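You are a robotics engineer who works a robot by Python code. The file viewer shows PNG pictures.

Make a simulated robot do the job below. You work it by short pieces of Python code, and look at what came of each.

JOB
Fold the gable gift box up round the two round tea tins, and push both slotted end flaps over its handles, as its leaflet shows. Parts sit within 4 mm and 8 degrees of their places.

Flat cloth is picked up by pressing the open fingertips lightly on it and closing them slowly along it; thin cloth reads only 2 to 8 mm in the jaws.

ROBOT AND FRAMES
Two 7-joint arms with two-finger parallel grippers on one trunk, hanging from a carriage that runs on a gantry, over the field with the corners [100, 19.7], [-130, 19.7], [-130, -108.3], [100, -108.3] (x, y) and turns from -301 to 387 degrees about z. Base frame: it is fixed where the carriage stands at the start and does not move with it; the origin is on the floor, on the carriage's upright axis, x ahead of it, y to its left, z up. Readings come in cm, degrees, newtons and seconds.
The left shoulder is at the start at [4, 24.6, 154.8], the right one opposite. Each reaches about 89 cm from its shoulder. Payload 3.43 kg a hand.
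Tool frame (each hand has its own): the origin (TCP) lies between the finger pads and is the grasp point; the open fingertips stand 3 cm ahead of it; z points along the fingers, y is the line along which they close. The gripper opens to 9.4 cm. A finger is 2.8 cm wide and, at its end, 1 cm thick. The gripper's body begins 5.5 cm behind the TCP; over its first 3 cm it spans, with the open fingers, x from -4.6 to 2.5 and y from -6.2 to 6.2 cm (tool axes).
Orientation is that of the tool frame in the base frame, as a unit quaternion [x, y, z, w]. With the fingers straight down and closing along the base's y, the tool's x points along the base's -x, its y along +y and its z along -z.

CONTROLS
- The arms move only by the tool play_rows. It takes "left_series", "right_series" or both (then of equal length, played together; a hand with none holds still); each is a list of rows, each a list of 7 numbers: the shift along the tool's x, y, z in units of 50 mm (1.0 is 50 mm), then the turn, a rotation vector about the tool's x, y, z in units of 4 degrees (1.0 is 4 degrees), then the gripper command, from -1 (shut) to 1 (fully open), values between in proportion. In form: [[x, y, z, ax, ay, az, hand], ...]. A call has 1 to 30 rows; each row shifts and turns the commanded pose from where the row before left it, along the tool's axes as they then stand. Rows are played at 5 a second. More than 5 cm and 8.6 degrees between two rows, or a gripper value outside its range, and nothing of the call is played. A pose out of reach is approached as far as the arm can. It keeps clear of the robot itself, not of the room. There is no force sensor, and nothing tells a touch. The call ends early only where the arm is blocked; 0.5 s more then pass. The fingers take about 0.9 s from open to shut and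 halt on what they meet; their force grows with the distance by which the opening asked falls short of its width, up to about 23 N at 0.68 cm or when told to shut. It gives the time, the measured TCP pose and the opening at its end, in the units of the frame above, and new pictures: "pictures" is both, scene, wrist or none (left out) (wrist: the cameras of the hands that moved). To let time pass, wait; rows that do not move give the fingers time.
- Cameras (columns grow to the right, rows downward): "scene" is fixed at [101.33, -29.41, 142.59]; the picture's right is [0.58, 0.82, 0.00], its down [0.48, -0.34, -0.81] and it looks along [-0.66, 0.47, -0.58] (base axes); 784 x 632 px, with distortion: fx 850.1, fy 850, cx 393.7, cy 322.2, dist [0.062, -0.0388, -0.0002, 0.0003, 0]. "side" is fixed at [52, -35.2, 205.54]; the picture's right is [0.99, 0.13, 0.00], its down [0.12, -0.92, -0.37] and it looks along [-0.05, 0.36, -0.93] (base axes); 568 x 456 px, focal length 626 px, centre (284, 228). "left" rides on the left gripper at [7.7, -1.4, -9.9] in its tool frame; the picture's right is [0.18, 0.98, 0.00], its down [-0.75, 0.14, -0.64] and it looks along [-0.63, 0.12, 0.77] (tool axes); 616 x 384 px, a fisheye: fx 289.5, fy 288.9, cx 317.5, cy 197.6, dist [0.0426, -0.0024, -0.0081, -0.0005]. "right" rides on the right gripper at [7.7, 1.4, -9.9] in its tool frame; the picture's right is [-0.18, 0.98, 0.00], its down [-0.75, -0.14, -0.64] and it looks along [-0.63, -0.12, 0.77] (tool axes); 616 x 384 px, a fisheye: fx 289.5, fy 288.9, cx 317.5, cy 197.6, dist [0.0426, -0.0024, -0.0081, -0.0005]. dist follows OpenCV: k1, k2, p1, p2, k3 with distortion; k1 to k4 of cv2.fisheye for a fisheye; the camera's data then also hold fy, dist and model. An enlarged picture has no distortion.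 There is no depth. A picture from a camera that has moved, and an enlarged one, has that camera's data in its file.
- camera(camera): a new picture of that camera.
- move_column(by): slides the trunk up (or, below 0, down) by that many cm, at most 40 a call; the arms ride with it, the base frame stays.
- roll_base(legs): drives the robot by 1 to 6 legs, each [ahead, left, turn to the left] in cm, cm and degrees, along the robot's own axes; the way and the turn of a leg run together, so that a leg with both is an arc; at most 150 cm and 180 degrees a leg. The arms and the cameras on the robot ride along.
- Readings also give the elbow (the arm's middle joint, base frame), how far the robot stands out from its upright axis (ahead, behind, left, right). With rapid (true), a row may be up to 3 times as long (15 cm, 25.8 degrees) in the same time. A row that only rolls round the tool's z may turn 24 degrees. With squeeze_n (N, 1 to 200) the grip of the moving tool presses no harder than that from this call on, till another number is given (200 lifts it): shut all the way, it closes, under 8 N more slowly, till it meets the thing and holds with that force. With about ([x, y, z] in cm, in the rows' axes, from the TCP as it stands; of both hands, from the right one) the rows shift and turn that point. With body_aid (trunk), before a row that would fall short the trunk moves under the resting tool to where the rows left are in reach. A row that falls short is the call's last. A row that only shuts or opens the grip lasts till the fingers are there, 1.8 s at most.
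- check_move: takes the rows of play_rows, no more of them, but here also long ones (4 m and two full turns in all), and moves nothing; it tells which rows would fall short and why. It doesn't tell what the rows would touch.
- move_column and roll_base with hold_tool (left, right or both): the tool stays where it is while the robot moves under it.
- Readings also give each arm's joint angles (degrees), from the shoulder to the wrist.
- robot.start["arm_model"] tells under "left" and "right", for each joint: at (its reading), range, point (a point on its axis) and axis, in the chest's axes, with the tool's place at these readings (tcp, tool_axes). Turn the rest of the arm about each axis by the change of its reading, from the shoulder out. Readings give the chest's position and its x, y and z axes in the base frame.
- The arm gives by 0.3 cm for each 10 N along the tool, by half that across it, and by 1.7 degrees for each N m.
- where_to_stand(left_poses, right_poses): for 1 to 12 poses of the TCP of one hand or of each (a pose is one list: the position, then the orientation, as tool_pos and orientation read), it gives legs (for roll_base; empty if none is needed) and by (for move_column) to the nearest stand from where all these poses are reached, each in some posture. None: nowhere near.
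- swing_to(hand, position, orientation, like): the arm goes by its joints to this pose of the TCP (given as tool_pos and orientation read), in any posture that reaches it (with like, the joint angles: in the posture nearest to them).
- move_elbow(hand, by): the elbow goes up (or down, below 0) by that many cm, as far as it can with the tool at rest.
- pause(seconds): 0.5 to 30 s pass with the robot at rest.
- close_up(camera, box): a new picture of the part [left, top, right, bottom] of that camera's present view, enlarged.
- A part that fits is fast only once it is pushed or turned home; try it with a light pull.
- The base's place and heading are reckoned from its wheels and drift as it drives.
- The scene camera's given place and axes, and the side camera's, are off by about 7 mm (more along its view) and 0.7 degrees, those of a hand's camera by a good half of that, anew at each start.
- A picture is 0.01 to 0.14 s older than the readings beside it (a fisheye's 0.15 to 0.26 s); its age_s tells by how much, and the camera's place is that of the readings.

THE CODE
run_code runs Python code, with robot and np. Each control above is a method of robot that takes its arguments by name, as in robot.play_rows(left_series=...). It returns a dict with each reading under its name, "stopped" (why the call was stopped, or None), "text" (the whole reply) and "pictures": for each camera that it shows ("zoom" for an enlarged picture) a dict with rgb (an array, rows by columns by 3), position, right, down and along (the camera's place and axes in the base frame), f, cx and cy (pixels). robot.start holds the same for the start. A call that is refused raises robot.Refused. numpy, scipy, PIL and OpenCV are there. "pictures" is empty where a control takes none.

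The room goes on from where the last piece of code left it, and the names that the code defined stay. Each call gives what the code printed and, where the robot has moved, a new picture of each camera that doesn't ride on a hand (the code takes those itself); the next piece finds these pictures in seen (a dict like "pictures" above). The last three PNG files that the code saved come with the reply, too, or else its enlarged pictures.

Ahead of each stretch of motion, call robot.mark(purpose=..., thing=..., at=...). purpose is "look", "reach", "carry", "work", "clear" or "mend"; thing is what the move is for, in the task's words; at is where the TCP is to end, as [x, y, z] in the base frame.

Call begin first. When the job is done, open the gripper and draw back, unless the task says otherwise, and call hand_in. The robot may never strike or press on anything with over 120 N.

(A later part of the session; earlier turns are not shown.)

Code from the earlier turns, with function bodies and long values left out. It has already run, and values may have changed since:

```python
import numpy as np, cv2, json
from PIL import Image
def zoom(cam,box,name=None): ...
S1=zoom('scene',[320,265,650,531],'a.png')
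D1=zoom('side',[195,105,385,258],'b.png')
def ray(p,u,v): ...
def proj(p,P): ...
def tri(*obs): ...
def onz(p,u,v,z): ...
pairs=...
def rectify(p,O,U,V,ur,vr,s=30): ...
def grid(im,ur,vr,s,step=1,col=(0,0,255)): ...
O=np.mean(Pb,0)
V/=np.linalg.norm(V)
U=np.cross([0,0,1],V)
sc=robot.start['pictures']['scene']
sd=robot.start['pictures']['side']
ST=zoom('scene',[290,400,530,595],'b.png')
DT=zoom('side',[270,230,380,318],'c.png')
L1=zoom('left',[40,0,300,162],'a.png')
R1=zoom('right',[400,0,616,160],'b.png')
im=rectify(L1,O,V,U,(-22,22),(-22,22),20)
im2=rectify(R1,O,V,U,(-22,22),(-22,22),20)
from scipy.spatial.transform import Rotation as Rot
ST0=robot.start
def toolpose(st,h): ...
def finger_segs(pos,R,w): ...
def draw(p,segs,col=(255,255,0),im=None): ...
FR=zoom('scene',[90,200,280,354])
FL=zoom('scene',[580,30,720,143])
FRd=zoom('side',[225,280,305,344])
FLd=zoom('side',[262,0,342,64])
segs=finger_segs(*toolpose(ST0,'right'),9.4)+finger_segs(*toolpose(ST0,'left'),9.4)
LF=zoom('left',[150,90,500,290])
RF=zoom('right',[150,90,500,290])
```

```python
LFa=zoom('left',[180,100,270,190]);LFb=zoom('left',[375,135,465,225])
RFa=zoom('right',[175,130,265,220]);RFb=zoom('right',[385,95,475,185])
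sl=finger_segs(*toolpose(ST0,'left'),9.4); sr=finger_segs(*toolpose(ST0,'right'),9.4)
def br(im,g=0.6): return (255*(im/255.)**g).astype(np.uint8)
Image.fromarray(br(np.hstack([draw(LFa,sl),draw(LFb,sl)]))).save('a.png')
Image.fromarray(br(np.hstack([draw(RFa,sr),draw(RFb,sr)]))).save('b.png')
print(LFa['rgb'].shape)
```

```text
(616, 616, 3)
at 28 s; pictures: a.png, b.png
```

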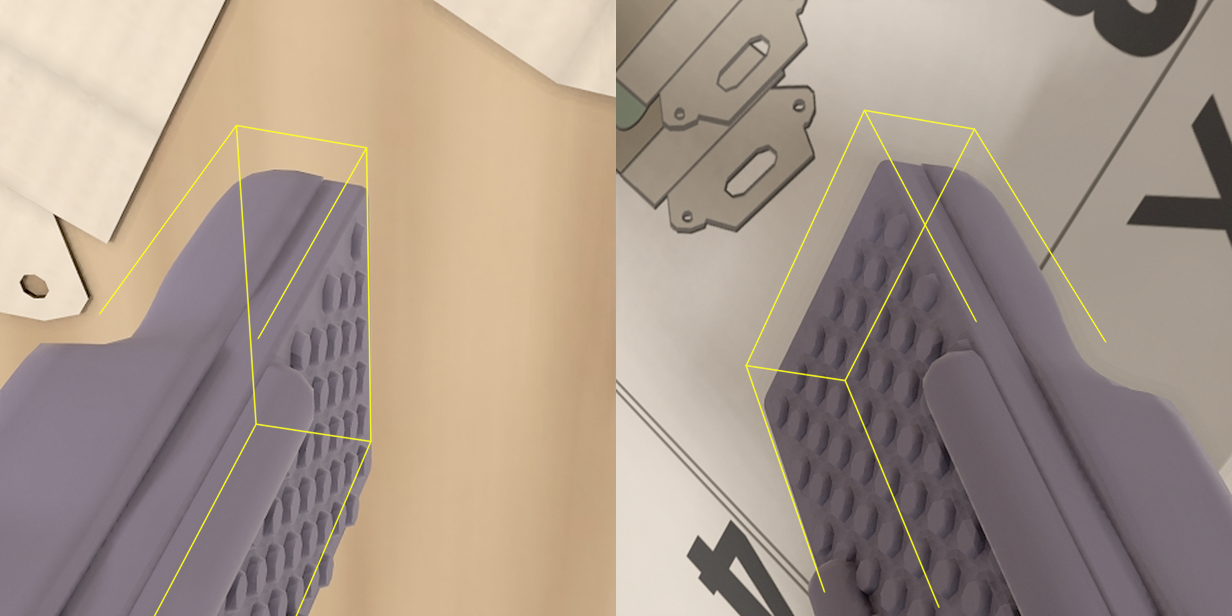

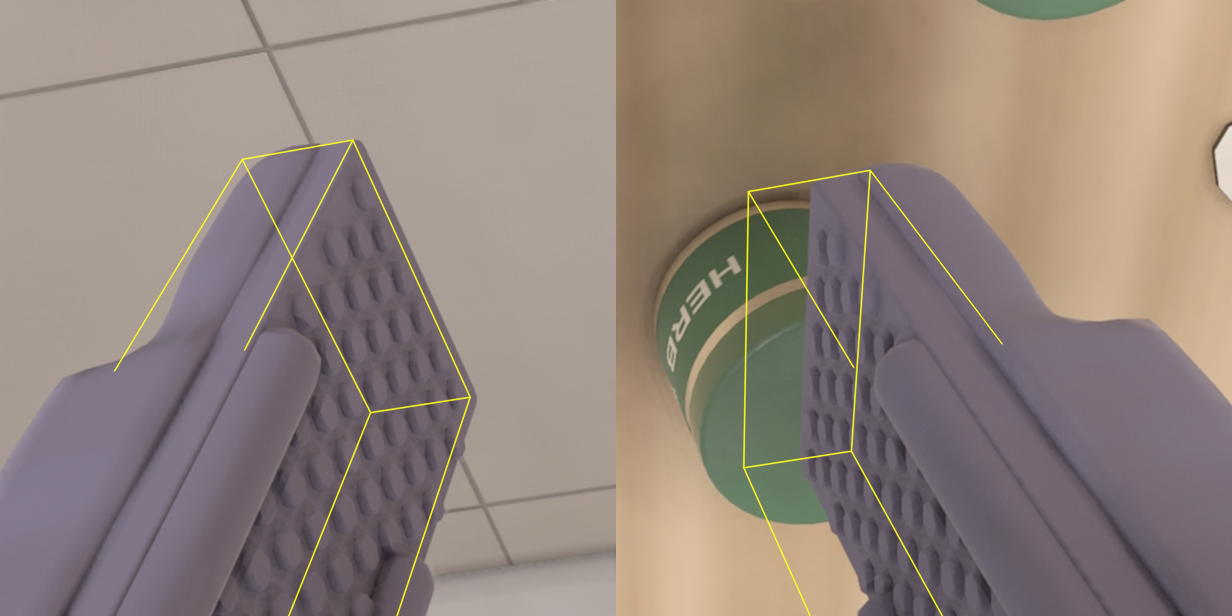

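```python
from scipy.optimize import least_squares
from scipy.ndimage import map_coordinates
# camera corrections, in each camera's own axes: dt(3), drot(3, deg)
CAL={k:np.zeros(6) for k in('scene','side','left','right')}
def fix(p,cam,c=None):
    c=CAL[cam] if c is None else c
    M=np.stack([p['right'],p['down'],p['along']],1).astype(float)
    u,_,vt=np.linalg.svd(M);M=u@vt
    q=dict(p);q['position']=np.array(p['position'])+M@c[:3]
    M=M@Rot.from_rotvec(np.radians(c[3:])).as_matrix()
    q['right'],q['down'],q['along']=M.T
    return q
# blank dims
dn=['bu','bv','vr','vh','tu','ue','ut','tv','ut2','tv2','h0','h1','hu','s0','sw']
d0=np.array([6.55,3.85,14.6,20.0,3.7,13.75,18.65,1.7,19.25,1.0,17.05,18.6,2.1,14.8,0.55])
def edges(d):
    D=dict(zip(dn,d));E=[]
    for su in(-1,1):
      for sv in(-1,1):
        for a,b,n in [((D['bu'],D['bv']+.3),(D['bu'],D['vr']-.3),(1,0)),((D['bu']+.3,D['bv']),(D['ue']-.5,D['bv']),(0,1)),
                    ((0,D['vh']),(D['tu']-.3,D['vh']),(0,1)),((5.7,D['vr']),(6.3,D['vr']),(0,1)),
                    ((D['ut2'],0),(D['ut2'],.7),(1,0)),((0,D['h0']),(1.2,D['h0']),(0,1)),((0,D['h1']),(1.2,D['h1']),(0,-1)),
                    ((D['hu'],17.65),(D['hu'],17.95),(-1,0)),((D['s0'],0),(D['s0'],.25),(1,0)),((15.1,D['sw']),(16.0,D['sw']),(0,-1))]:
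            L=np.hypot(b[0]-a[0],b[1]-a[1])
            k={}
            E.append((np.array(a)*[su,sv],np.array(b)*[su,sv],np.array(n)*[su,sv]))
    return E
NS=[max(2,int(np.linalg.norm(b-a)/0.5)) for a,b,n in edges(d0)]
def samples(d):
    P=[];N=[]
    for (a,b,n),k in zip(edges(d),NS):
        P+=list(np.linspace(a,b,k));N+=[n]*k
    return np.array(P),np.array(N,float)
def b2w(bp,uv):
    c,s=np.cos(np.radians(bp[3])),np.sin(np.radians(bp[3]));uv=np.atleast_2d(uv)
    return np.stack([bp[0]+c*uv[:,0]+s*uv[:,1],bp[1]+s*uv[:,0]-c*uv[:,1],bp[2]+0*uv[:,0]],1)
def w2b(bp,P):
    c,s=np.cos(np.radians(bp[3])),np.sin(np.radians(bp[3]));P=np.atleast_2d(P)-bp[:3]
    return np.stack([c*P[:,0]+s*P[:,1],s*P[:,0]-c*P[:,1]],1)
def find_edges(p,bp,d,rng=0.5):
    P,N=samples(d);ts=np.arange(-rng,rng+1e-6,0.02);out=[]
    B=p['rgb'][...,2].astype(float);H,W=B.shape
    for i,(q,n) in enumerate(zip(P,N)):
        uv=proj(p,b2w(bp,q+ts[:,None]*n))
        if uv.min()<1 or uv[:,0].max()>W-2 or uv[:,1].max()>H-2: continue
        pr=map_coordinates(B,[uv[:,1],uv[:,0]],order=1)
        hi=pr[:5].mean(); 
        g=np.convolve(np.gradient(pr),np.ones(3)/3,'same'); j=np.argmin(g[2:-2])+2
        lo=pr[j:j+10].min()
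        if hi<110 or hi-lo<35 or abs(pr[max(j-8,0)]-hi)>25: continue
        w=np.clip(-g[max(j-5,0):j+6],0,None)**2;t=(ts[max(j-5,0):j+6]*w).sum()/w.sum()
        out.append((i,*proj(p,b2w(bp,q+t*n))[0]))
    return np.array(out)
def onz_many(p,uv,z):
    if 'dist' in p: return np.array([onz(p,u,v,z) for u,v in uv])
    D=((uv[:,:1]-p['cx'])/p['f'])*p['right']+((uv[:,1:]-p['cy'])/p['f'])*p['down']+p['along']
    return p['position']+D*((z-p['position'][2])/D[:,2:])
def fit_blank(p,bp,d,rngs=(0.7,0.4,0.3),free=(0,1,3)):
    bp=np.array(bp,float);P,N=samples(d);free=list(free)
    for r in rngs:
        e=find_edges(p,bp,d,r);idx=e[:,0].astype(int)
        def f(x):
            b=bp.copy();b[free]=x
            return ((w2b(b,onz_many(p,e[:,1:],b[2]))-P[idx])*N[idx]).sum(1)
        s=least_squares(f,bp[free],loss='cauchy',f_scale=0.05);bp[free]=s.x
    return bp,e,np.median(abs(s.fun))
def guess(du,dv,da=0): q=O+du*U+dv*V; return [q[0],q[1],79,62.4+da]
Pd=[onz(D1,*pairs[k][1],79) for k in ['hole_a','hole_b','hole_c','hole_d']];Od=np.mean(Pd,0)
views=[(S1,'scene',guess(0,0)),(D1,'side',[*Od,62.4]),(L1,'left',guess(2.0,-1.5,.8)),(R1,'right',guess(1.3,-1.2,.8))]
EO=[]
for p,c,g in views:
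    bp,e,m=fit_blank(p,g,d0,free=(0,1,2,3));print(c,bp,len(e),m);EO.append((p,c,e))
```

```text
scene [44.81 24.58 78.95 62.35] 201 0.018609050103033375
side [45.16 25.54 80.12 61.9 ] 197 0.03251261418947071
left [44.51 26.97 78.68 62.93] 199 0.04555765738454198
right [44.28 26.07 79.19 63.45] 178 0.03828563503314264
at 28 s; pictures: none, as the robot has not moved
```

```python
# gripper features, tool coords params g
g0=dict(tx=1.3,ty=4.78,tz=2.97,sx=2.5,sy1=2.5,sy2=4.6,sz=-6.0,mx=-2.5,mz=-6.0,fa=0.8,fy=6.7,fz=-4.5)
gn=list(g0)
def gfeat(g,n):
    k=n[0]
    if k=='tip': return [n[1]*g['tx'],n[2]*g['ty'],g['tz']]
    if k=='sp': return [g['sx'],n[1]*g['sy%d'%n[2]],g['sz']]
    if k=='sm': return [g['mx'],n[1]*g['sy%d'%n[2]],g['sz']]
    if k=='fs': return [n[1]*g['fa'],n[2]*g['fy'],g['fz']]
GO=[ # pic,cam,hand,feature,u,v,sigma px
(LFa,'left','left',('tip',1,-1),365,187,4),(LFa,'left','left',('tip',-1,-1),369,455,8),
(LFb,'left','left',('tip',1,1),883-616,161,4),(LFb,'left','left',('tip',-1,1),764-616,402,4),
(RFa,'right','right',('tip',1,-1),361,141,4),(RFa,'right','right',('tip',-1,-1),477,402,4),
(RFb,'right','right',('tip',1,1),812-616,182,4),(RFb,'right','right',('tip',-1,1),803-616,460,8),
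(LF,'left','left',('sp',-1,2),46,454,1.5),(LF,'left','left',('sp',-1,1),181,468,1.5),(LF,'left','left',('sp',1,1),477,500,1.5),(LF,'left','left',('sp',1,2),584,511,1.5),
(RF,'right','right',('sp',-1,2),9,493,2),(RF,'right','right',('sp',-1,1),122,483,1.5),(RF,'right','right',('sp',1,1),443,449,1.5),(RF,'right','right',('sp',1,2),590,434,1.5),
(FR,'scene','right',('sm',-1,2),203,114,2),(FR,'scene','right',('sm',-1,1),301,86,2),(FL,'scene','left',('sm',-1,2),377,109,2),(FL,'scene','left',('sm',-1,1),444,91,2),
(FR,'scene','right',('fs',1,-1),19,157,2.5),(FR,'scene','right',('fs',-1,-1),50,195,2.5),(FL,'scene','left',('fs',1,-1),133,171,2),(FL,'scene','left',('fs',-1,-1),196,195,2),
(FLd,'side','left',('fs',1,-1),238,236,1.5),(FLd,'side','left',('fs',-1,-1),297,243,1.5),(FRd,'side','right',('fs',1,-1),217,356,2),(FRd,'side','right',('fs',-1,-1),290,365,2),
(FL,'scene','left',('tip',1,1),439,446,3),(FL,'scene','left',('tip',-1,1),552,487,4),(FR,'scene','right',('tip',1,1),611,322,3),(FR,'scene','right',('tip',-1,1),673,380,3),
(FR,'scene','right',('tip',-1,-1),220,543,3),(FL,'scene','left',('tip',-1,-1),214,600,4)]
GO=[(p,c,toolpose(ST0,h),n,u,v,s) for p,c,h,n,u,v,s in GO]
cams=['scene','side','left','right']
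def unpack(x):
    return {c:x[6*i:6*i+6] for i,c in enumerate(cams)},x[24:28],x[28:28+len(d0)],dict(zip(gn,x[28+len(d0):]))
def resid(x,show=False):
    C,bp,d,g=unpack(x);r=[];P,N=samples(d)
    for c in cams:
        k=1 if c in('scene','side') else .55
        r+=list(C[c][:3]/(k*np.array([.5,.5,.8])))+list(C[c][3:]/(k*.5))
    r+=list((d-d0)/.3)+[(g['tx']-1.33)/.07,(g['ty']-4.78)/.07,(g['tz']-2.98)/.05]
    for p,c,e in EO:
        idx=e[:,0].astype(int);q=fix(p,c,C[c])
        rr=((w2b(bp,onz_many(q,e[:,1:],bp[2]))-P[idx])*N[idx]).sum(1)
        if show: print(c,np.median(abs(rr)))
        r+=list(np.clip(rr,-.15,.15)/.1+rr*.5)
    for p,c,(tp,tR),n,u,v,s in GO:
        rr=proj(fix(p,c,C[c]),tp+tR@np.array(gfeat(g,n)))[0]-[u,v]
        if show: print(c,n,rr)
        r+=list(rr/s/1.5)
    return np.array(r)
x0=np.r_[np.zeros(24),[44.5,26,79,62.8],d0,[g0[k] for k in gn]]
def resid0(x):
    return resid(x)
s=least_squares(resid0,x0,loss='soft_l1');s=least_squares(resid0,s.x,loss='soft_l1')
resid(s.x,True);C,BP,DD,G=unpack(s.x);XS=s.x
print(C,BP,dict(zip(dn,DD.round(2))),{k:round(v,2) for k,v in G.items()})
print(np.sqrt(np.diag(np.linalg.inv(s.jac.T@s.jac)))[24:28])
```

```text
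scene 0.024561246967039096
side 0.011270426212959705
left 0.020865756177101957
right 0.028083102481126332
left ('tip', 1, -1) [-0.65 -1.67]
left ('tip', -1, -1) [ 2.01 11.17]
left ('tip', 1, 1) [  1.63 -12.68]
left ('tip', -1, 1) [ 3.07 -9.36]
right ('tip', 1, -1) [8.56 9.44]
right ('tip', -1, -1) [9.78 4.26]
right ('tip', 1, 1) [1.46 3.55]
right ('tip', -1, 1) [1.27 4.22]
left ('sp', -1, 2) [-0.35  1.63]
left ('sp', -1, 1) [-0.9   1.31]
left ('sp', 1, 1) [ 0.85 -0.39]
left ('sp', 1, 2) [ 1.66 -0.43]
right ('sp', -1, 2) [1.14 1.99]
right ('sp', -1, 1) [ 0.89 -0.21]
right ('sp', 1, 1) [-1.67 -0.65]
right ('sp', 1, 2) [-1.4  -1.58]
scene ('sm', -1, 2) [-1.54  0.26]
scene ('sm', -1, 1) [-4.09 -0.01]
scene ('sm', -1, 2) [0.88 0.42]
scene ('sm', -1, 1) [0.79 0.14]
scene ('fs', 1, -1) [-0.69 -1.25]
scene ('fs', -1, -1) [-1.62 -3.05]
scene ('fs', 1, -1) [0.01 1.03]
scene ('fs', -1, -1) [0.1  1.41]
side ('fs', 1, -1) [2.35 0.51]
side ('fs', -1, -1) [3.42 0.55]
side ('fs', 1, -1) [-14.53  -1.93]
side ('fs', -1, -1) [-17.    -1.28]
scene ('tip', 1, 1) [ 1.18 -0.34]
scene ('tip', -1, 1) [-3.55  3.44]
scene ('tip', 1, 1) [-0.56 -3.23]
scene ('tip', -1, 1) [-0.54 -0.49]
scene ('tip', -1, -1) [-1.   -1.73]
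scene ('tip', -1, -1) [-4.6   4.37]
{'scene': array([ 0.69, -1.02, -1.14, -0.48,  0.16, -0.3 ]), 'side': array([-0.35, -0.78, -0.6 , -0.38,  0.01, -0.73]), 'left': array([ 0.07, -0.39, -0.18, -0.53, -0.58, -0.14]), 'right': array([-0.22,  0.02,  0.22,  0.28, -0.49,  0.24])} [44.64 26.31 78.17 62.66] {'bu': np.float64(6.72), 'bv': np.float64(3.87), 'vr': np.float64(14.82), 'vh': np.float64(20.32), 'tu': np.float64(3.7), 'ue': np.float64(13.75), 'ut': np.float64(18.65), 'tv': np.float64(1.7), 'ut2': np.float64(19.69), 'tv2': np.float64(1.0), 'h0': np.float64(17.33), 'h1': np.float64(18.93), 'hu': np.float64(2.19), 's0': np.float64(15.12), 'sw': np.float64(0.55)} {'tx': np.float64(1.38), 'ty': np.float64(4.84), 'tz': np.float64(2.98), 'sx': np.float64(2.52), 'sy1': np.float64(2.18), 'sy2': np.float64(3.94), 'sz': np.float64(-6.56), 'mx': np.float64(-2.47), 'mz': np.float64(147.89), 'fa': np.float64(0.77), 'fy': np.float64(6.37), 'fz': np.float64(-4.98)}
Traceback (most recent call last):
  File "code13", line 49, in <module>
    print(np.sqrt(np.diag(np.linalg.inv(s.jac.T@s.jac)))[24:28])
                          ~~~~~~~~~~~~~^^^^^^^^^^^^^^^
numpy.linalg.LinAlgError: Singular matrix
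at 28 s; pictures: none, as the robot has not moved
```

```python
for c in cams: CAL[c]=C[c].copy()
scf=fix(sc,'scene'); sdf=fix(sd,'side')
for k,a,b in [('leaflet BL',(467,257),(199,111)),('leaflet BR',(696,419),(377,137)),('pin tip',(694,428),(476,217))]:
    print(k,*tri((scf,*a),(sdf,*b)))
print('tin1',*tri((fix(ST,'scene'),267,94),(fix(DT,'side'),130,141),(fix(RF,'right'),1141-616,97)))
print('tin2',*tri((fix(ST,'scene'),372,387),(fix(DT,'side'),404,283)))
# leaflet top right corner: side cam only; plane from BL,BR, and a feature
print('leaf 4', *tri((scf,744,178),(sdf,350,22)))
print('leaf 1', *tri((scf,514,184),(sdf,206,61)))
for a in [(130,334),(345,631),(225,467),(270,62),(495,202)]: print(onz(scf,*a,78.1))
for a in [(111,278),(300,320),(567,357),(400,68),(160,42)]: print(onz(sdf,*a,78.1))
AM=robot.start['arm_model']
def fk(h,q,full=False):
    m=AM[h];T=np.eye(4);pts=[];axs=[]
    for i in range(7):
        a=np.array(m['axis'][i]);a=a/np.linalg.norm(a);p=np.array(m['point'][i])
        pts.append(T[:3,:3]@p+T[:3,3]);axs.append(T[:3,:3]@a)
        R=Rot.from_rotvec(a*np.radians(q[i]-m['at'][i])).as_matrix()
        A=np.eye(4);A[:3,:3]=R;A[:3,3]=p-R@p;T=T@A
    pos=T[:3,:3]@np.array(m['tcp'])+T[:3,3];R=T[:3,:3]@np.array(m['tool_axes']).T
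    return (pos,R,np.array(pts),np.array(axs)) if full else (pos,R)
def ik(h,pos,R,q0=None,iters=80):
    m=AM[h];rg=np.array(m['range']);q=np.array(m['at'] if q0 is None else q0,float);mid=rg.mean(1);half=(rg[:,1]-rg[:,0])/2
    for it in range(iters):
        p,Rc,pts,axs=fk(h,q,True)
        e=np.r_[(pos-p)/30,Rot.from_matrix(R@Rc.T).as_rotvec()]
        J=np.vstack([np.cross(axs,p-pts).T/30,axs.T])
        Jp=J.T@np.linalg.inv(J@J.T+1e-3*np.eye(6))
        n=-((q-mid)/half)**5*0.15*(it<iters-10)
        dq=Jp@e+(np.eye(7)-Jp@J)@n
        dq*=min(1,0.3/abs(dq).max()) if abs(dq).max()>0 else 1
        q=np.clip(q+np.degrees(dq),rg[:,0],rg[:,1])
    p,Rc=fk(h,q);err=np.linalg.norm(pos-p)+np.linalg.norm(Rot.from_matrix(R@Rc.T).as_rotvec())*30
    return q,err,np.minimum(q-rg[:,0],rg[:,1]-q).min()
print(fk('left',AM['left']['at']))
```

```text
leaflet BL [21.38 41.27 78.12] [0.11, 0.11]
leaflet BR [63.64 39.72 78.92] [0.09, 0.09]
pin tip [ 79.65  10.96 105.32] [0.14, 0.14]
tin1 [48.32  6.55 83.24] [0.16, 0.46, 0.35]
tin2 [60.22  1.95 83.97] [0.01, 0.01]
leaf 4 [ 53.67  53.14 100.73] [0.03, 0.03]
leaf 1 [23.   47.83 88.78] [0.0, 0.0]
[11.35 -5.98 78.1 ]
[63.42 -6.59 78.1 ]
[39.56 -6.48 78.1 ]
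[-67.6   57.17  78.1 ]
[10.77 55.89 78.1 ]
[10.48 -1.87 78.1 ]
[51.47 -5.27 78.1 ]
[106.36  -5.3   78.1 ]
[67.6 60.  78.1]
[ 8.09 59.25 78.1 ]
(array([ 44.81,  44.35, -45.51]), array([[-1., -0.,  0.],
       [-0.,  1.,  0.],
       [ 0.,  0., -1.]]))
at 28 s; pictures: none, as the robot has not moved
```

```python
def Rz(a): return Rot.from_euler('z',a,degrees=True).as_matrix()
def rot(ax,a): ax=np.array(ax,float); return Rot.from_rotvec(ax/np.linalg.norm(ax)*np.radians(a)).as_matrix()
RD=np.diag([-1.,1,-1]); Z=np.array([0,0,1.])
def axes(a): return np.array([np.cos(np.radians(a)),np.sin(np.radians(a)),0]),np.array([np.sin(np.radians(a)),-np.cos(np.radians(a)),0])
def tipp(p,R): return np.array(p,float)-3*R[:,2],R
Ob=BP[:3].copy();Ub,Vb=axes(BP[3]);R0=Rz(BP[3])@RD
def side_tilt(s,t): # s=+1 right flap; t>0 hand leans inward
    return rot(Ub,-s*t)@R0
print(side_tilt(1,30)[:,2]@Vb)
def poses(H):
    P={'left':[],'right':[]}
    P['right']+=[tipp([48.5,6.5,80.5],R0),tipp([60.2,2,80.5],R0),tipp(Ob+3*Ub+2.5*Z,R0)]
    for h,s in(('left',-1),('right',1)):
        P[h]+=[tipp(Ob+s*19.6*Vb,R0),tipp(Ob+s*15*Vb+11*Z,side_tilt(s,40)),tipp(Ob+s*16*Vb+7*Z,side_tilt(s,-40)),tipp(Ob+s*4.5*Vb+(6 if s>0 else 16)*Z,side_tilt(s,-45 if s>0 else -20))]
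    P['left']+=[tipp(Ob+8.5*Z,R0)]
    O2=Ob-7*axes(H)[0]
    for a in (45,-135): P['left']+=[tipp(O2+12*Z,Rz(H+a)@RD)]
    U2,V2=axes(H+45)
    P['right']+=[tipp(O2-18*U2+2*Z,rot(V2,62)@Rz(H+45)@RD),tipp(O2-6*U2+11*Z,rot(V2,68)@Rz(H+45)@RD)]
    return P
print(poses(60)['right'][-1][1][:,2])
for H in (50,62.7):
  for D in (40,46,52):
    for cz in (132,139,146):
        c=Ob-D*axes(H)[0];c[2]=cz;P=poses(H);o=''
        for h in P:
            q=None
            for p,R in P[h]:
                q,e,m=ik(h,Rz(-H)@(p-c),Rz(-H)@R,q,40);o+=' %3d'%m if e<0.3 else ' X%2d'%min(e,99)
            o+=' |'
        print(H,D,cz,o)
```

```text
0.5
[-0.24  0.9  -0.37]
50 40 132   16 X21 X 0   0   3 X 2 X 2 |  15  14  15  16 X 9 X 5 X 2 X24 X46 |
50 40 139   24 X11 X 2  10  14   7 X44 |  26  20  16  23 X 1   1 X 4 X15 X38 |
50 40 146   20 X 1 X27   5  17  19 X19 |  32  28  17  30   8   4   4  22  28 |
50 46 132   16 X16   1   0   6 X 1 X 0 |  13  12  12  19 X 4 X 1 X 0 X44 X33 |
50 46 139   21 X 7 X 6  11  15   8 X32 |  24  21  12  23   3   3 X10 X16 X39 |
50 46 146   18   2 X16   3  14  20 X10 |  28  27  12  29  14  19  16  26  30 |
50 52 132   17 X11   0   3  10   0 X50 |  12  13   9  20   0   4 X 3 X23 X46 |
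50 52 139   19 X 2 X 8   8   9  10 X17 |  23  22   9  25  10  14  13  25  32 |
50 52 146   17  10 X 3   3  10  15 X 4 |  25  28 X 1  20  21   9  13  11  24 |
62.7 40 132   16 X15 X 3 X 2   4 X 2 X 2 |  16  16  14  16 X15 X 3 X 0 X75 X46 |
62.7 40 139   22 X 6 X 0   6  14   7   8 |  27  22  16  23 X 6 X 1 X 8 X15 X38 |
62.7 40 146   20   2 X 8   6  16  18 X19 |  35  30  17  31   3 X 6   4  24  29 |
62.7 46 132   17 X11 X 0 X 1   6 X 1 X 0 |  14  14  13  17 X11 X 0 X 2 X44 X33 |
62.7 46 139   20 X 2 X 0   7  15   8 X32 |  25  22  12  23 X 2 X 4 X13 X16 X39 |
62.7 46 146   19   7   0   3  12  19  16 |  30  27  13  30   8   7  11  27  30 |
62.7 52 132   20 X 5   2   1  10   0   1 |  12  12   9  20 X 5   1 X 6 X23 X46 |
62.7 52 139   19   3   2   6   9  10  11 |  24  22   9  24   3   1   0  24  31 |
62.7 52 146   18  17   7   3  10  14 X 4 |  26  26 X 1  24  15  14  15  27  30 |
at 28 s; pictures: none, as the robot has not moved
```

```python
import time
def _rod(a,t):
    K=np.array([[0,-a[2],a[1]],[a[2],0,-a[0]],[-a[1],a[0],0]]);return np.eye(3)+np.sin(t)*K+(1-np.cos(t))*K@K
AMn={h:dict(ax=[np.array(a)/np.linalg.norm(a) for a in m['axis']],pt=np.array(m['point']),at=np.array(m['at']),rg=np.array(m['range']),tcp=np.array(m['tcp']),R=np.array(m['tool_axes']).T) for h,m in AM.items()}
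def fk(h,q,full=False):
    m=AMn[h];R=np.eye(3);t=np.zeros(3);pts=[];axs=[];dq=np.radians(np.array(q)-m['at'])
    for i in range(7):
        p=m['pt'][i];w=R@p+t;pts.append(w);axs.append(R@m['ax'][i]);R=R@_rod(m['ax'][i],dq[i]);t=w-R@p
    return (R@m['tcp']+t,R@m['R'],np.array(pts),np.array(axs)) if full else (R@m['tcp']+t,R@m['R'])
def ik(h,pos,R,q0=None,iters=60):
    m=AMn[h];rg=m['rg'];q=np.array(m['at'] if q0 is None else q0,float)
    for it in range(iters):
        p,Rc,pts,axs=fk(h,q,True)
        e=np.r_[(pos-p)/30,cv2.Rodrigues(R@Rc.T)[0].ravel()]
        J=np.vstack([np.cross(axs,p-pts).T/30,axs.T])
        lo=np.exp(-(q-rg[:,0])/10);hi=np.exp(-(rg[:,1]-q)/10)
        n=(lo-hi)/(lo+hi).sum()*0.08*(it<iters-8)
        dq=J.T@np.linalg.solve(J@J.T+2e-3*np.eye(6),e)
        nv=np.linalg.svd(J)[2][-1];dq+=nv*(nv@n)*2
        dq*=min(1,0.25/(abs(dq).max()+1e-9))
        q=np.clip(q+np.degrees(dq),rg[:,0]-15,rg[:,1]+15)
    p,Rc=fk(h,q);err=np.linalg.norm(pos-p)+np.linalg.norm(cv2.Rodrigues(R@Rc.T)[0])*30
    return q,err,np.minimum(q-rg[:,0],rg[:,1]-q).min()
t0=time.time()
for H in (62.7,):
  for D in (42,47,52,57):
    for cz in (136,141,146,151):
        c=Ob-D*axes(H)[0];c[2]=cz;P=poses(H);o=''
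        for h in P:
            for p,R in P[h]:
                q,e,m=ik(h,Rz(-H)@(p-c),Rz(-H)@R,None,50);o+=' %3d'%m if e<0.3 else ' X%2d'%min(e,99)
            o+=' |'
        print(H,D,cz,o)
print(time.time()-t0)
```

```text
62.7 42 136   22 -10   1   3  11   3   4 |  22  23  15  23 -10  -2 -13  21  24 |
62.7 42 141   22  -3   0  10  18  11  12 |  29  22  16  25  -2  -5 -15  36  34 |
62.7 42 146   26   4  -2   6  16  19  19 |  36  32  17  32   4  -3  -4  45  45 |
62.7 42 151   30  13   0   2  16  20  22 |  41  44  14  35  13   8  12  48  56 |
62.7 47 136   22  -6   2   4  13   4   5 |  20  20  12  22  -6  -1 -12  27  28 |
62.7 47 141   22   1   1   8  14  12  13 |  28  22  14  25   1  -2  -8  40  38 |
62.7 47 146   26   9   1   4  13  18  18 |  31  29  13  31   9   3   6  49  49 |
62.7 47 151   27  19   5   2  14  16  20 |  37  40 X 1  30  18  17  16  53  54 |
62.7 52 136   20   0   3   6  11   6   7 |  19  19  11  22   0   0  -8  37  33 |
62.7 52 141   22   6   3   5  10  14  14 |  25  22  10  26   6   3   0  48  42 |
62.7 52 146   25  16   6   3  11  14  15 |  28  29 X 1  28  15  14  14  55  53 |
62.7 52 151   16  12  14   4  10  13  18 |  34  38 X 4  16  12  20   8  52  52 |
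62.7 57 136   20   5   6   5   8   9  10 |  19  19   7  23   5   5   0  43  39 |
62.7 57 141   22  15   8   3   8  12  11 |  23  23 X 2  25  15  13  13  54  48 |
62.7 57 146   11   7  15   3   7  10  14 |  26  29 X 5  12   7  19   8  58  55 |
62.7 57 151  X 4 X 3 X 2   7 X 2  10  16 |  31  36 X 8 X 3 X 3 X 2 X 4  49  49 |
7.773274660110474
at 28 s; pictures: none, as the robot has not moved
```

```python
A_,B_,C_=np.array([21.38,41.27,78.12]),np.array([63.64,39.72,78.9]),np.array([53.67,53.14,100.73])
nL=np.cross(B_-A_,C_-A_);nL/=np.linalg.norm(nL)
o,d=ray(scf,563,62);print('leaflet top left',o+d*((A_-o)@nL)/(d@nL))
robot.mark(purpose='reach',thing='tea tin',at=[51.5,19.9,100])
r=robot.roll_base(legs=[[22.6,-16.3,0],[0,0,62.7]]);print(r['text'])
```

```text
leaflet top left [ 21.1   56.53 103.83]
time: 32.8
left_tool_pos: [3.44, 43.89, 109.32]
left_orientation: [-0.523, 0.852, 0.001, 0.0]
left_gripper_width: 9.42
left_joint angles: [9.3, 6.9, 21.2, 93.4, 12.0, -104.8, -33.6]
left_elbow: [1.55, 8.46, 122.22]
right_tool_pos: [51.44, 20.23, 106.75]
right_orientation: [-0.523, 0.853, -0.001, 0.0]
right_gripper_width: 9.4
right_joint angles: [8.1, -3.3, -19.7, 92.6, -2.2, -101.3, 22.0]
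right_elbow: [47.2, -15.5, 121.87]
trunk travel left (down, up): [-78.1, 0.0]
robot x, y, heading: [22.83, -16.16, 63.0]
stands out: [50.4, 9.4, 50.6, 30.7]
chest position: [22.66, -16.15, 154.82]
chest axes: [[0.4547, 0.8907, -0.0001], [-0.8907, 0.4547, 0.0001], [0.0002, 0.0, 1.0]]
at 33 s; pictures: scene, side
```

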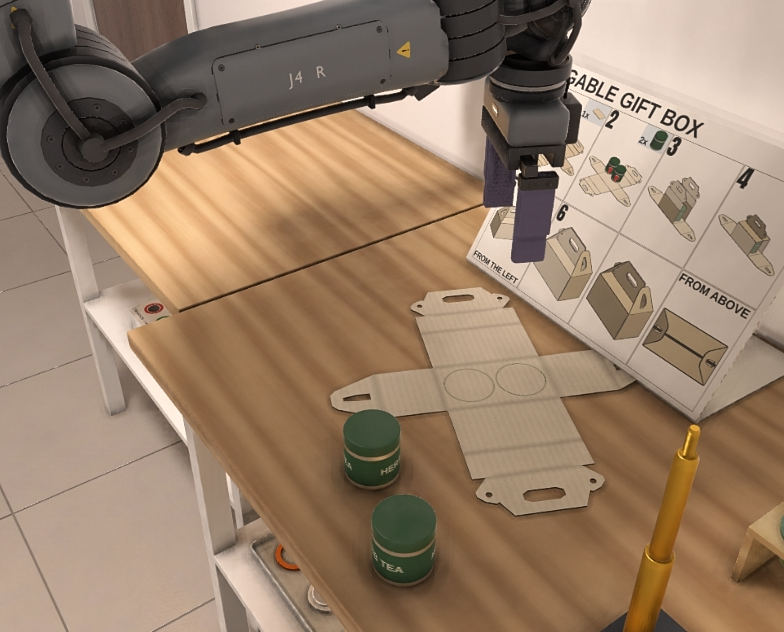

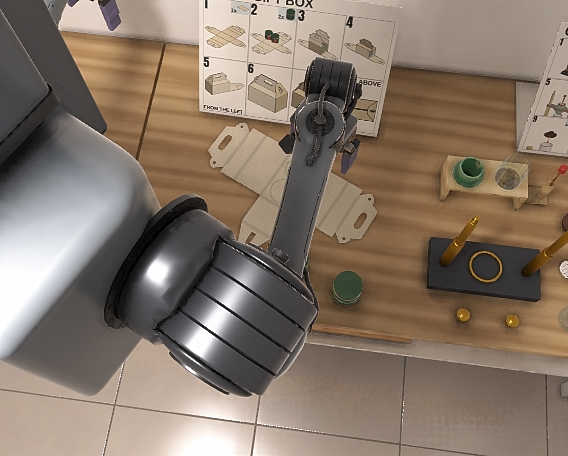

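```python
ST1=r
S2=zoom('scene',[320,265,650,531],'a.png')
for n,p in [('start',sc),('S1',S1),('ST',ST),('seen',seen['scene']),('S2',S2)]:
    q=fix(p,'scene');best=None
    for g in ([0,0,0,0],[1.3,-.5,0,2],[1,0,0,3],[.5,0,0,1],[1.5,0,0,4]):
        try:
            bp,e,m=fit_blank(q,BP+np.array(g),DD,rngs=(1.2,.7,.4,.3))
            if best is None or len(e)/(m+.02)>best[0]: best=(len(e)/(m+.02),bp,len(e),m)
        except Exception as ex: pass
    print(n,best[1:] if best else None)
z=zoom('scene',[570,320,690,417],'b.png')
R2=zoom('right',[100,0,500,260],'c.png')
```

```text
start (array([44.21, 26.41, 78.17, 61.07]), 196, np.float64(0.02949331274128819))
S1 (array([44.64, 26.31, 78.17, 62.6 ]), 198, np.float64(0.02010936328079893))
ST (array([44.82, 26.21, 78.17, 63.76]), 41, np.float64(0.010932871758693175))
seen (array([45.29, 26.17, 78.17, 65.41]), 185, np.float64(0.026264396059966))
S2 (array([45.42, 26.14, 78.17, 65.73]), 149, np.float64(0.022579955384996353))
at 39 s; pictures: a.png, b.png, c.png
```

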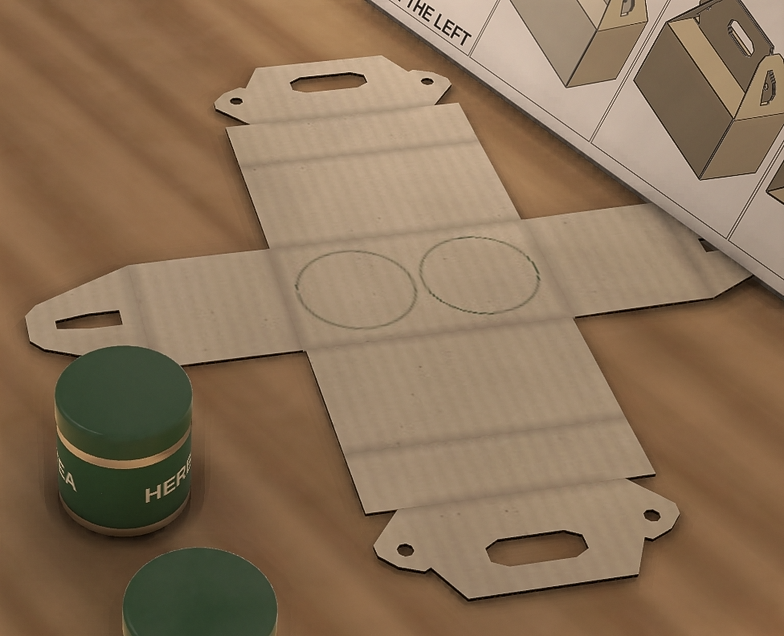

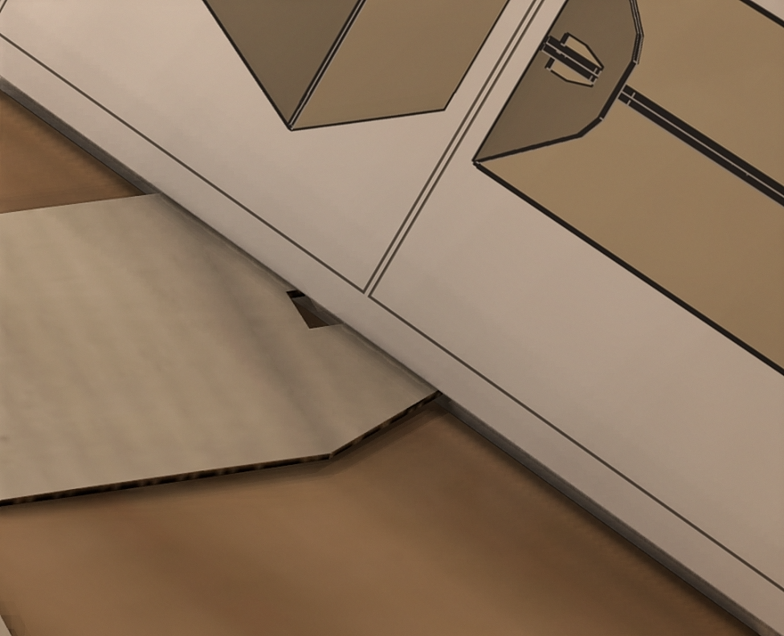

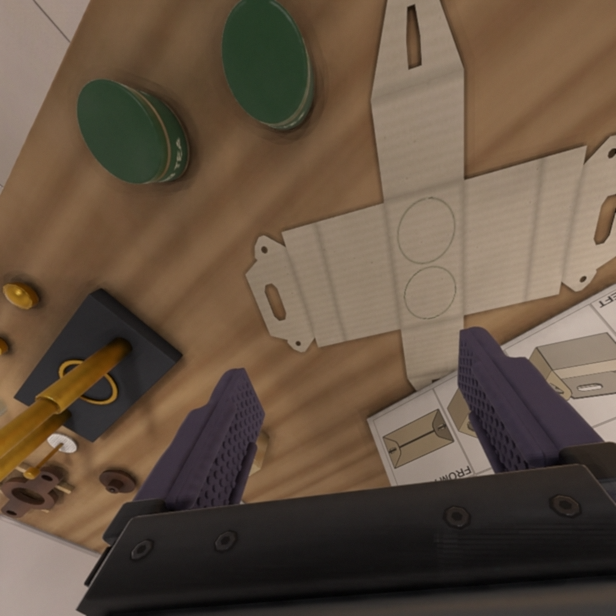

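```python
S3=zoom('scene',[320,265,650,531]);R3=zoom('right',[215,0,470,200]);FR2=zoom('scene',[450,130,620,267]);L3=robot.camera(camera='left')['pictures']['left']
DT2=zoom('side',[300,130,400,210])
segs=finger_segs(*toolpose(ST1,'right'),9.4)
Image.fromarray(br(draw(fix(FR2,'scene'),segs))).save('a.png')
Image.fromarray(np.hstack([R3['rgb'],cv2.resize(L3['rgb'],(988,616))])).save('b.png')
def fitb(p,cam,g,tries=((0,0,0,0),),rngs=(1.0,.6,.4,.3),free=(0,1,3)):
    best=None;q=fix(p,cam)
    for t in tries:
        try:
            bp,e,m=fit_blank(q,np.array(g)+np.array(t),DD,rngs=rngs,free=free)
            if best is None or len(e)/(m+.02)>best[0]: best=(len(e)/(m+.02),bp,e,m)
        except Exception as ex: pass
    return best[1:]
TR=[(0,0,0,0),(.6,0,0,0),(-.6,0,0,0),(0,.6,0,0),(0,-.6,0,0)]
grp={0:[(sc,'scene'),(sd,'side'),(ST0['pictures']['left'],'left'),(ST0['pictures']['right'],'right')],1:[(S1,'scene'),(D1,'side')],2:[(L1,'left'),(R1,'right')],3:[(S3,'scene'),(R3,'right')]}
gg={0:[44.2,26.4,78.17,61.1],1:BP,2:BP,3:[45.5,26.1,78.17,66.2]}
EO2=[]
for k in grp:
    for p,c in grp[k]:
        bp,e,m=fitb(p,c,gg[k],TR);print(k,c,bp,len(e),round(m,3));EO2.append((p,c,e,k))
```

```text
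0 scene [44.21 26.41 78.17 61.08] 196 0.03
0 side [44.15 26.48 78.17 61.02] 195 0.025
0 left [43.92 26.44 78.17 59.88] 119 0.03
0 right [43.89 26.42 78.17 60.1 ] 112 0.027
1 scene [44.64 26.31 78.17 62.6 ] 198 0.02
1 side [44.64 26.31 78.17 62.6 ] 195 0.009
2 left [44.64 26.32 78.17 62.69] 199 0.019
2 right [44.65 26.33 78.17 62.78] 178 0.025
3 scene [45.59 26.11 78.17 66.47] 143 0.022
3 right [45.31 26.14 78.17 65.61] 20 0.002
at 42 s; pictures: a.png, b.png
```

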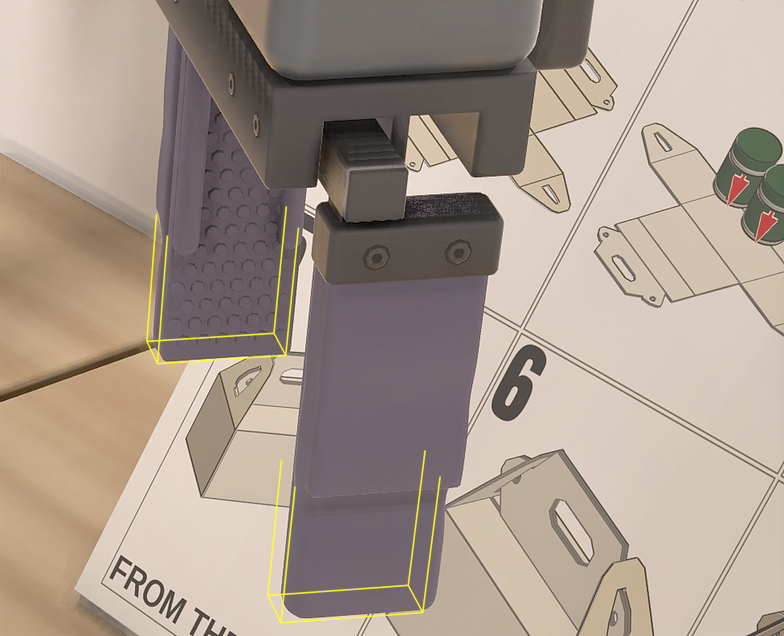

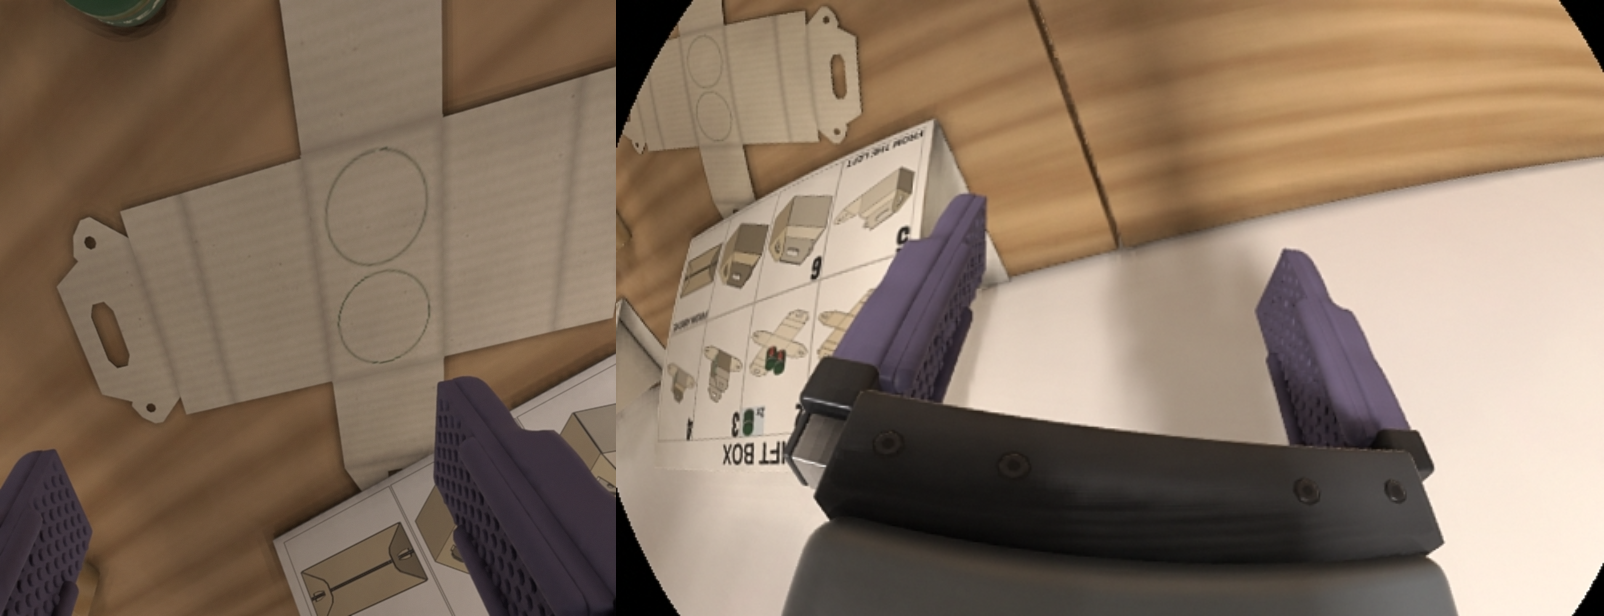

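```python
def find_edges(p,bp,d,rng=0.5):
    P,N=samples(d);ts=np.arange(-rng,rng+1e-6,0.02);out=[]
    B=p['rgb'][...,2].astype(float);Rr=p['rgb'][...,0].astype(float);H,W=B.shape
    UV=proj(p,b2w(bp,(P[:,None,:]+ts[None,:,None]*N[:,None,:]).reshape(-1,2))).reshape(len(P),len(ts),2)
    for i,uv in enumerate(UV):
        if uv.min()<1 or uv[:,0].max()>W-2 or uv[:,1].max()>H-2: continue
        pr=map_coordinates(B,[uv[:,1],uv[:,0]],order=1);rr=map_coordinates(Rr,[uv[:,1],uv[:,0]],order=1)
        g=np.convolve(np.gradient(pr),np.ones(3)/3,'same'); j=np.argmin(g[2:-2])+2
        k=max(j-8,0);hi=pr[k];lo=pr[j:j+10].min()
        if hi<55 or hi-lo<0.25*hi or abs(pr[:k+1].mean()-hi)>0.15*hi or not(0.6<hi/rr[k]<0.92): continue
        w=np.clip(-g[max(j-5,0):j+6],0,None)**2;t=(ts[max(j-5,0):j+6]*w).sum()/w.sum()
        out.append((i,np.interp(t,ts,uv[:,0]),np.interp(t,ts,uv[:,1])))
    return np.array(out)
gg[3]=[45.5,26.1,78.17,66.4]
grp[3].append((L3,'left'))
EO2=[]
for k in grp:
    for p,c in grp[k]:
        bp,e,m=fitb(p,c,gg[k],TR);print(k,c,bp,len(e),round(m,3));EO2.append((p,c,e,k,int(k>=3)))
GO2=[o+(0,) for o in GO]+[(FR2,'scene',toolpose(ST1,'right'),n,u,v,s,1) for n,u,v,s in [(('fs',1,-1),376,258,2),(('fs',-1,-1),458,252,2),(('sp',-1,2),256,125,2),(('sp',-1,1),231,84,2),(('tip',1,1),159,360,3),(('tip',-1,1),285,354,4)]]
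gn=[k for k in g0 if k!='mz']
def move_pic(p,T):  # old world frame -> present odometry frame
    q=dict(p);R=Rz(T[2]);c=np.array([45,25,0.])
    q['position']=R@(p['position']-c)+c+[T[0],T[1],0]
    for k in('right','down','along'): q[k]=R@p[k]
    return q
def move_pose(tp,T):
    R=Rz(T[2]);c=np.array([45,25,0.]);return R@(tp[0]-c)+c+[T[0],T[1],0],R@tp[1]
class BA:
    def unpack(s,x):
        n=len(d0);m=len(gn)
        return {c:x[6*i:6*i+6] for i,c in enumerate(cams)},x[24:27],x[27],x[28:28+n],dict(zip(gn,x[28+n:28+n+m])),x[28+n+m:].reshape(-1,3)
    def res(s,x,show=False):
        C,T,z,d,g,B=s.unpack(x);r=[];P,N=samples(d)
        for c in cams:
            k=1 if c in('scene','side') else .55
            r+=[C[c][:3]/(k*np.array([.6,.6,.9])),C[c][3:]/(k*.6)]
        r+=[(d-d0)/.5,[(g['tx']-1.35)/.07,(g['ty']-4.8)/.07,(g['tz']-2.98)/.05],T/.4]
        for z0,sg in s.zobs: r.append([(z-z0)/sg])
        for p,c,e,k,new in s.E:
            idx=e[:,0].astype(int);q=fix(p,c,C[c])
            if not new or c in('scene','side'): q=move_pic(q,T)
            bp=np.array([B[k,0],B[k,1],z,B[k,2]])
            rr=((w2b(bp,onz_many(q,e[:,1:],z))-P[idx])*N[idx]).sum(1)
            if show: print(c,k,np.median(abs(rr)).round(3))
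            r.append(np.tanh(rr/.15)*.15/.25+rr*.3)
        for p,c,tp,n,u,v,sg,new in s.G:
            q=fix(p,c,C[c])
            if not new or c in('scene','side'): q=move_pic(q,T)
            if not new: tp=move_pose(tp,T)
            rr=proj(q,tp[0]+tp[1]@np.array(gfeat(g,n)))[0]-[u,v]
            if show and abs(rr).max()>2*sg: print(c,n,rr)
            r.append(rr/sg/2)
        return np.concatenate(r)
def undist(p,e):
    if 'dist' not in p: return p,e
    q={k:v for k,v in p.items() if k not in('dist','model','fy')}
    e=e.copy();e[:,1:]=proj(q,[sum(ray(p,u,v)) for u,v in e[:,1:]]);return q,e
ba=BA();ba.zobs=[];ba.G=GO2;ba.E=[]
for p,c,e,k,new in EO2:
    q,e=undist(p,e);ba.E.append((q,c,e,k,new))
x0=np.r_[XS[:24],0,0,0,78.2,DD,[G[k] for k in gn],np.ravel([[gg[k][0],gg[k][1],gg[k][3]] for k in range(4)])]
s=least_squares(ba.res,x0,loss='soft_l1',max_nfev=30);ba.x=s.x;ba.res(s.x,True)
C,TO,ZB,DD,G,BB=ba.unpack(s.x);print(C,TO,ZB,dict(zip(dn,DD.round(2).tolist())),{k:round(float(v),2) for k,v in G.items()},BB,sep='\n')
print('sd z',np.sqrt(np.linalg.pinv(s.jac.T@s.jac)[27,27]))
```

```text
0 scene [44.21 26.41 78.17 61.08] 197 0.032
0 side [44.15 26.48 78.17 61.01] 193 0.024
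0 left [43.92 26.44 78.17 59.89] 117 0.031
0 right [43.89 26.41 78.17 60.14] 107 0.026
1 scene [44.64 26.31 78.17 62.6 ] 199 0.021
1 side [44.64 26.31 78.17 62.6 ] 195 0.009
2 left [44.64 26.32 78.17 62.7 ] 196 0.019
2 right [44.65 26.33 78.17 62.78] 179 0.025
3 scene [45.58 26.12 78.17 66.48] 198 0.024
3 right [45.31 26.07 78.17 65.4 ] 142 0.037
3 left [45.38 25.84 78.17 65.34] 127 0.052
scene 0 0.032
side 0 0.03
left 0 0.029
right 0 0.029
scene 1 0.025
side 1 0.015
left 2 0.022
right 2 0.014
scene 3 0.02
right 3 0.043
left 3 0.048
{'scene': array([-0.  , -0.68, -0.61, -0.23,  0.55, -0.07]), 'side': array([-0.48, -0.37, -0.38, -0.18, -0.04, -0.25]), 'left': array([-0.03, -0.39, -0.14, -0.38, -0.09, -0.57]), 'right': array([-0.25, -0.04,  0.33, -0.1 , -0.14,  0.06])}
[-0.03  0.11 -0.11]
78.14592518114821
{'bu': 6.72, 'bv': 3.87, 'vr': 14.82, 'vh': 20.33, 'tu': 3.7, 'ue': 13.75, 'ut': 18.65, 'tv': 1.7, 'ut2': 19.69, 'tv2': 1.0, 'h0': 17.33, 'h1': 18.93, 'hu': 2.16, 's0': 15.11, 'sw': 0.54}
{'tx': 1.37, 'ty': 4.82, 'tz': 2.98, 'sx': 2.44, 'sy1': 2.2, 'sy2': 3.98, 'sz': -6.47, 'mx': -2.43, 'fa': 0.76, 'fy': 6.4, 'fz': -4.91}
[[43.96 26.62 60.43]
 [44.43 26.48 62.  ]
 [44.7  26.49 63.22]
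 [45.38 26.29 65.87]]
sd z 0.08752613428356237
at 42 s; pictures: none, as the robot has not moved
```

```python
def apply_cal():
    global C,TO,ZB,DD,G,BB
    C,TO,ZB,DD,G,BB=ba.unpack(ba.x)
    for c in cams: CAL[c]=C[c].copy()
apply_cal()
_fix0=fix
def cam_(p,c,old=False):
    q=_fix0(p,c)
    return move_pic(q,TO) if (old or c in('scene','side')) else q
def fitb(p,cam,g,tries=((0,0,0,0),),rngs=(1.0,.6,.4,.3),free=(0,1,3)):
    best=None;q=cam_(p,cam)
    for t in tries:
        try:
            bp,e,m=fit_blank(q,np.array(g)+np.array(t),DD,rngs=rngs,free=free)
            if best is None or len(e)/(m+.02)>best[0]: best=(len(e)/(m+.02),bp,e,m)
        except Exception as ex: pass
    return best[1:]
def green(im):
    im=im.astype(float);return (im[...,1]-im[...,0])/(im.sum(2)+20)
def tin_pts(q,c,ztop=84.0,R=2.9,rng=0.7):
    # silhouette of the lid's far rim + sides
    Gm=cv2.GaussianBlur(green(q['rgb']),(0,0),0.7);H,W=Gm.shape;ts=np.arange(-rng,rng,.02);out=[]
    a0=np.arctan2(c[1]-q['position'][1],c[0]-q['position'][0])
    for a in a0+np.radians(np.arange(-84,85,6)):
        P=np.stack([c[0]+(R+ts)*np.cos(a),c[1]+(R+ts)*np.sin(a),ztop-.05+0*ts],1);uv=proj(q,P)
        if uv.min()<1 or uv[:,0].max()>W-2 or uv[:,1].max()>H-2: continue
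        pr=map_coordinates(Gm,[uv[:,1],uv[:,0]],order=1)
        if pr[:4].mean()<.04 or pr[-4:].mean()>-.02: continue
        j=np.argmin(np.gradient(pr));out.append(uv[j])
    return np.array(out)
def fit_tin(qs,c,free_z=False,ztop=84.0,R=2.9,freeR=False):
    x=np.array([c[0],c[1],ztop,R])
    fr=[0,1]+([2] if free_z else [])+([3] if freeR else [])
    for rng in (.9,.5):
        obs=[(q,tin_pts(q,x,x[2],x[3],rng)) for q in qs];obs=[o for o in obs if len(o[1])>3]
        def f(y):
            xx=x.copy();xx[fr]=y
            return np.concatenate([np.linalg.norm(onz_many(q,e,xx[2]-.05)[:,:2]-xx[:2],axis=1)-xx[3] for q,e in obs])
        s=least_squares(f,x[fr],loss='cauchy',f_scale=.04);x[fr]=s.x
    return x,[len(o[1]) for o in obs],round(np.median(abs(s.fun)),3)
qs=[cam_(ST,'scene'),cam_(DT,'side'),cam_(RF,'right',True),cam_(R2,'right'),cam_(L1,'left',True)]
for c in([48.5,6.6],[60.2,2.2]):
    print(fit_tin(qs,c,True,freeR=True))
    for q in qs:
        try: print('   ',fit_tin([q],c))
        except Exception as e: print('    -')
q=cam_(z,'scene');print([onz(q,*a,78.0) for a in[(0,92),(140,194),(440,402),(750,628)]])
```

```text
(array([48.29,  6.37, 83.82,  2.91]), [29, 21, 29, 18, 29], np.float64(0.028))
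    (array([48.44,  6.27, 84.  ,  2.9 ]), [29], np.float64(0.004))
    (array([48.34,  6.27, 84.  ,  2.9 ]), [21], np.float64(0.003))
    (array([48.19,  6.31, 84.  ,  2.9 ]), [29], np.float64(0.019))
    (array([48.3 ,  6.28, 84.  ,  2.9 ]), [16], np.float64(0.018))
    (array([48.26,  6.59, 84.  ,  2.9 ]), [29], np.float64(0.026))
(array([59.74,  2.01, 83.84,  2.92]), [29, 29, 11, 29, 29], np.float64(0.04))
    (array([59.83,  1.95, 84.  ,  2.9 ]), [29], np.float64(0.005))
    (array([59.79,  1.94, 84.  ,  2.9 ]), [29], np.float64(0.011))
    (array([59.63,  2.05, 84.  ,  2.9 ]), [10], np.float64(0.012))
    (array([59.74,  1.94, 84.  ,  2.9 ]), [29], np.float64(0.011))
    (array([59.6 ,  2.22, 84.  ,  2.9 ]), [29], np.float64(0.039))
[array([43.31, 40.68, 78.  ]), array([47.19, 40.52, 78.  ]), array([54.73, 40.43, 78.  ]), array([62.  , 40.12, 78.  ])]
at 42 s; pictures: none, as the robot has not moved
```

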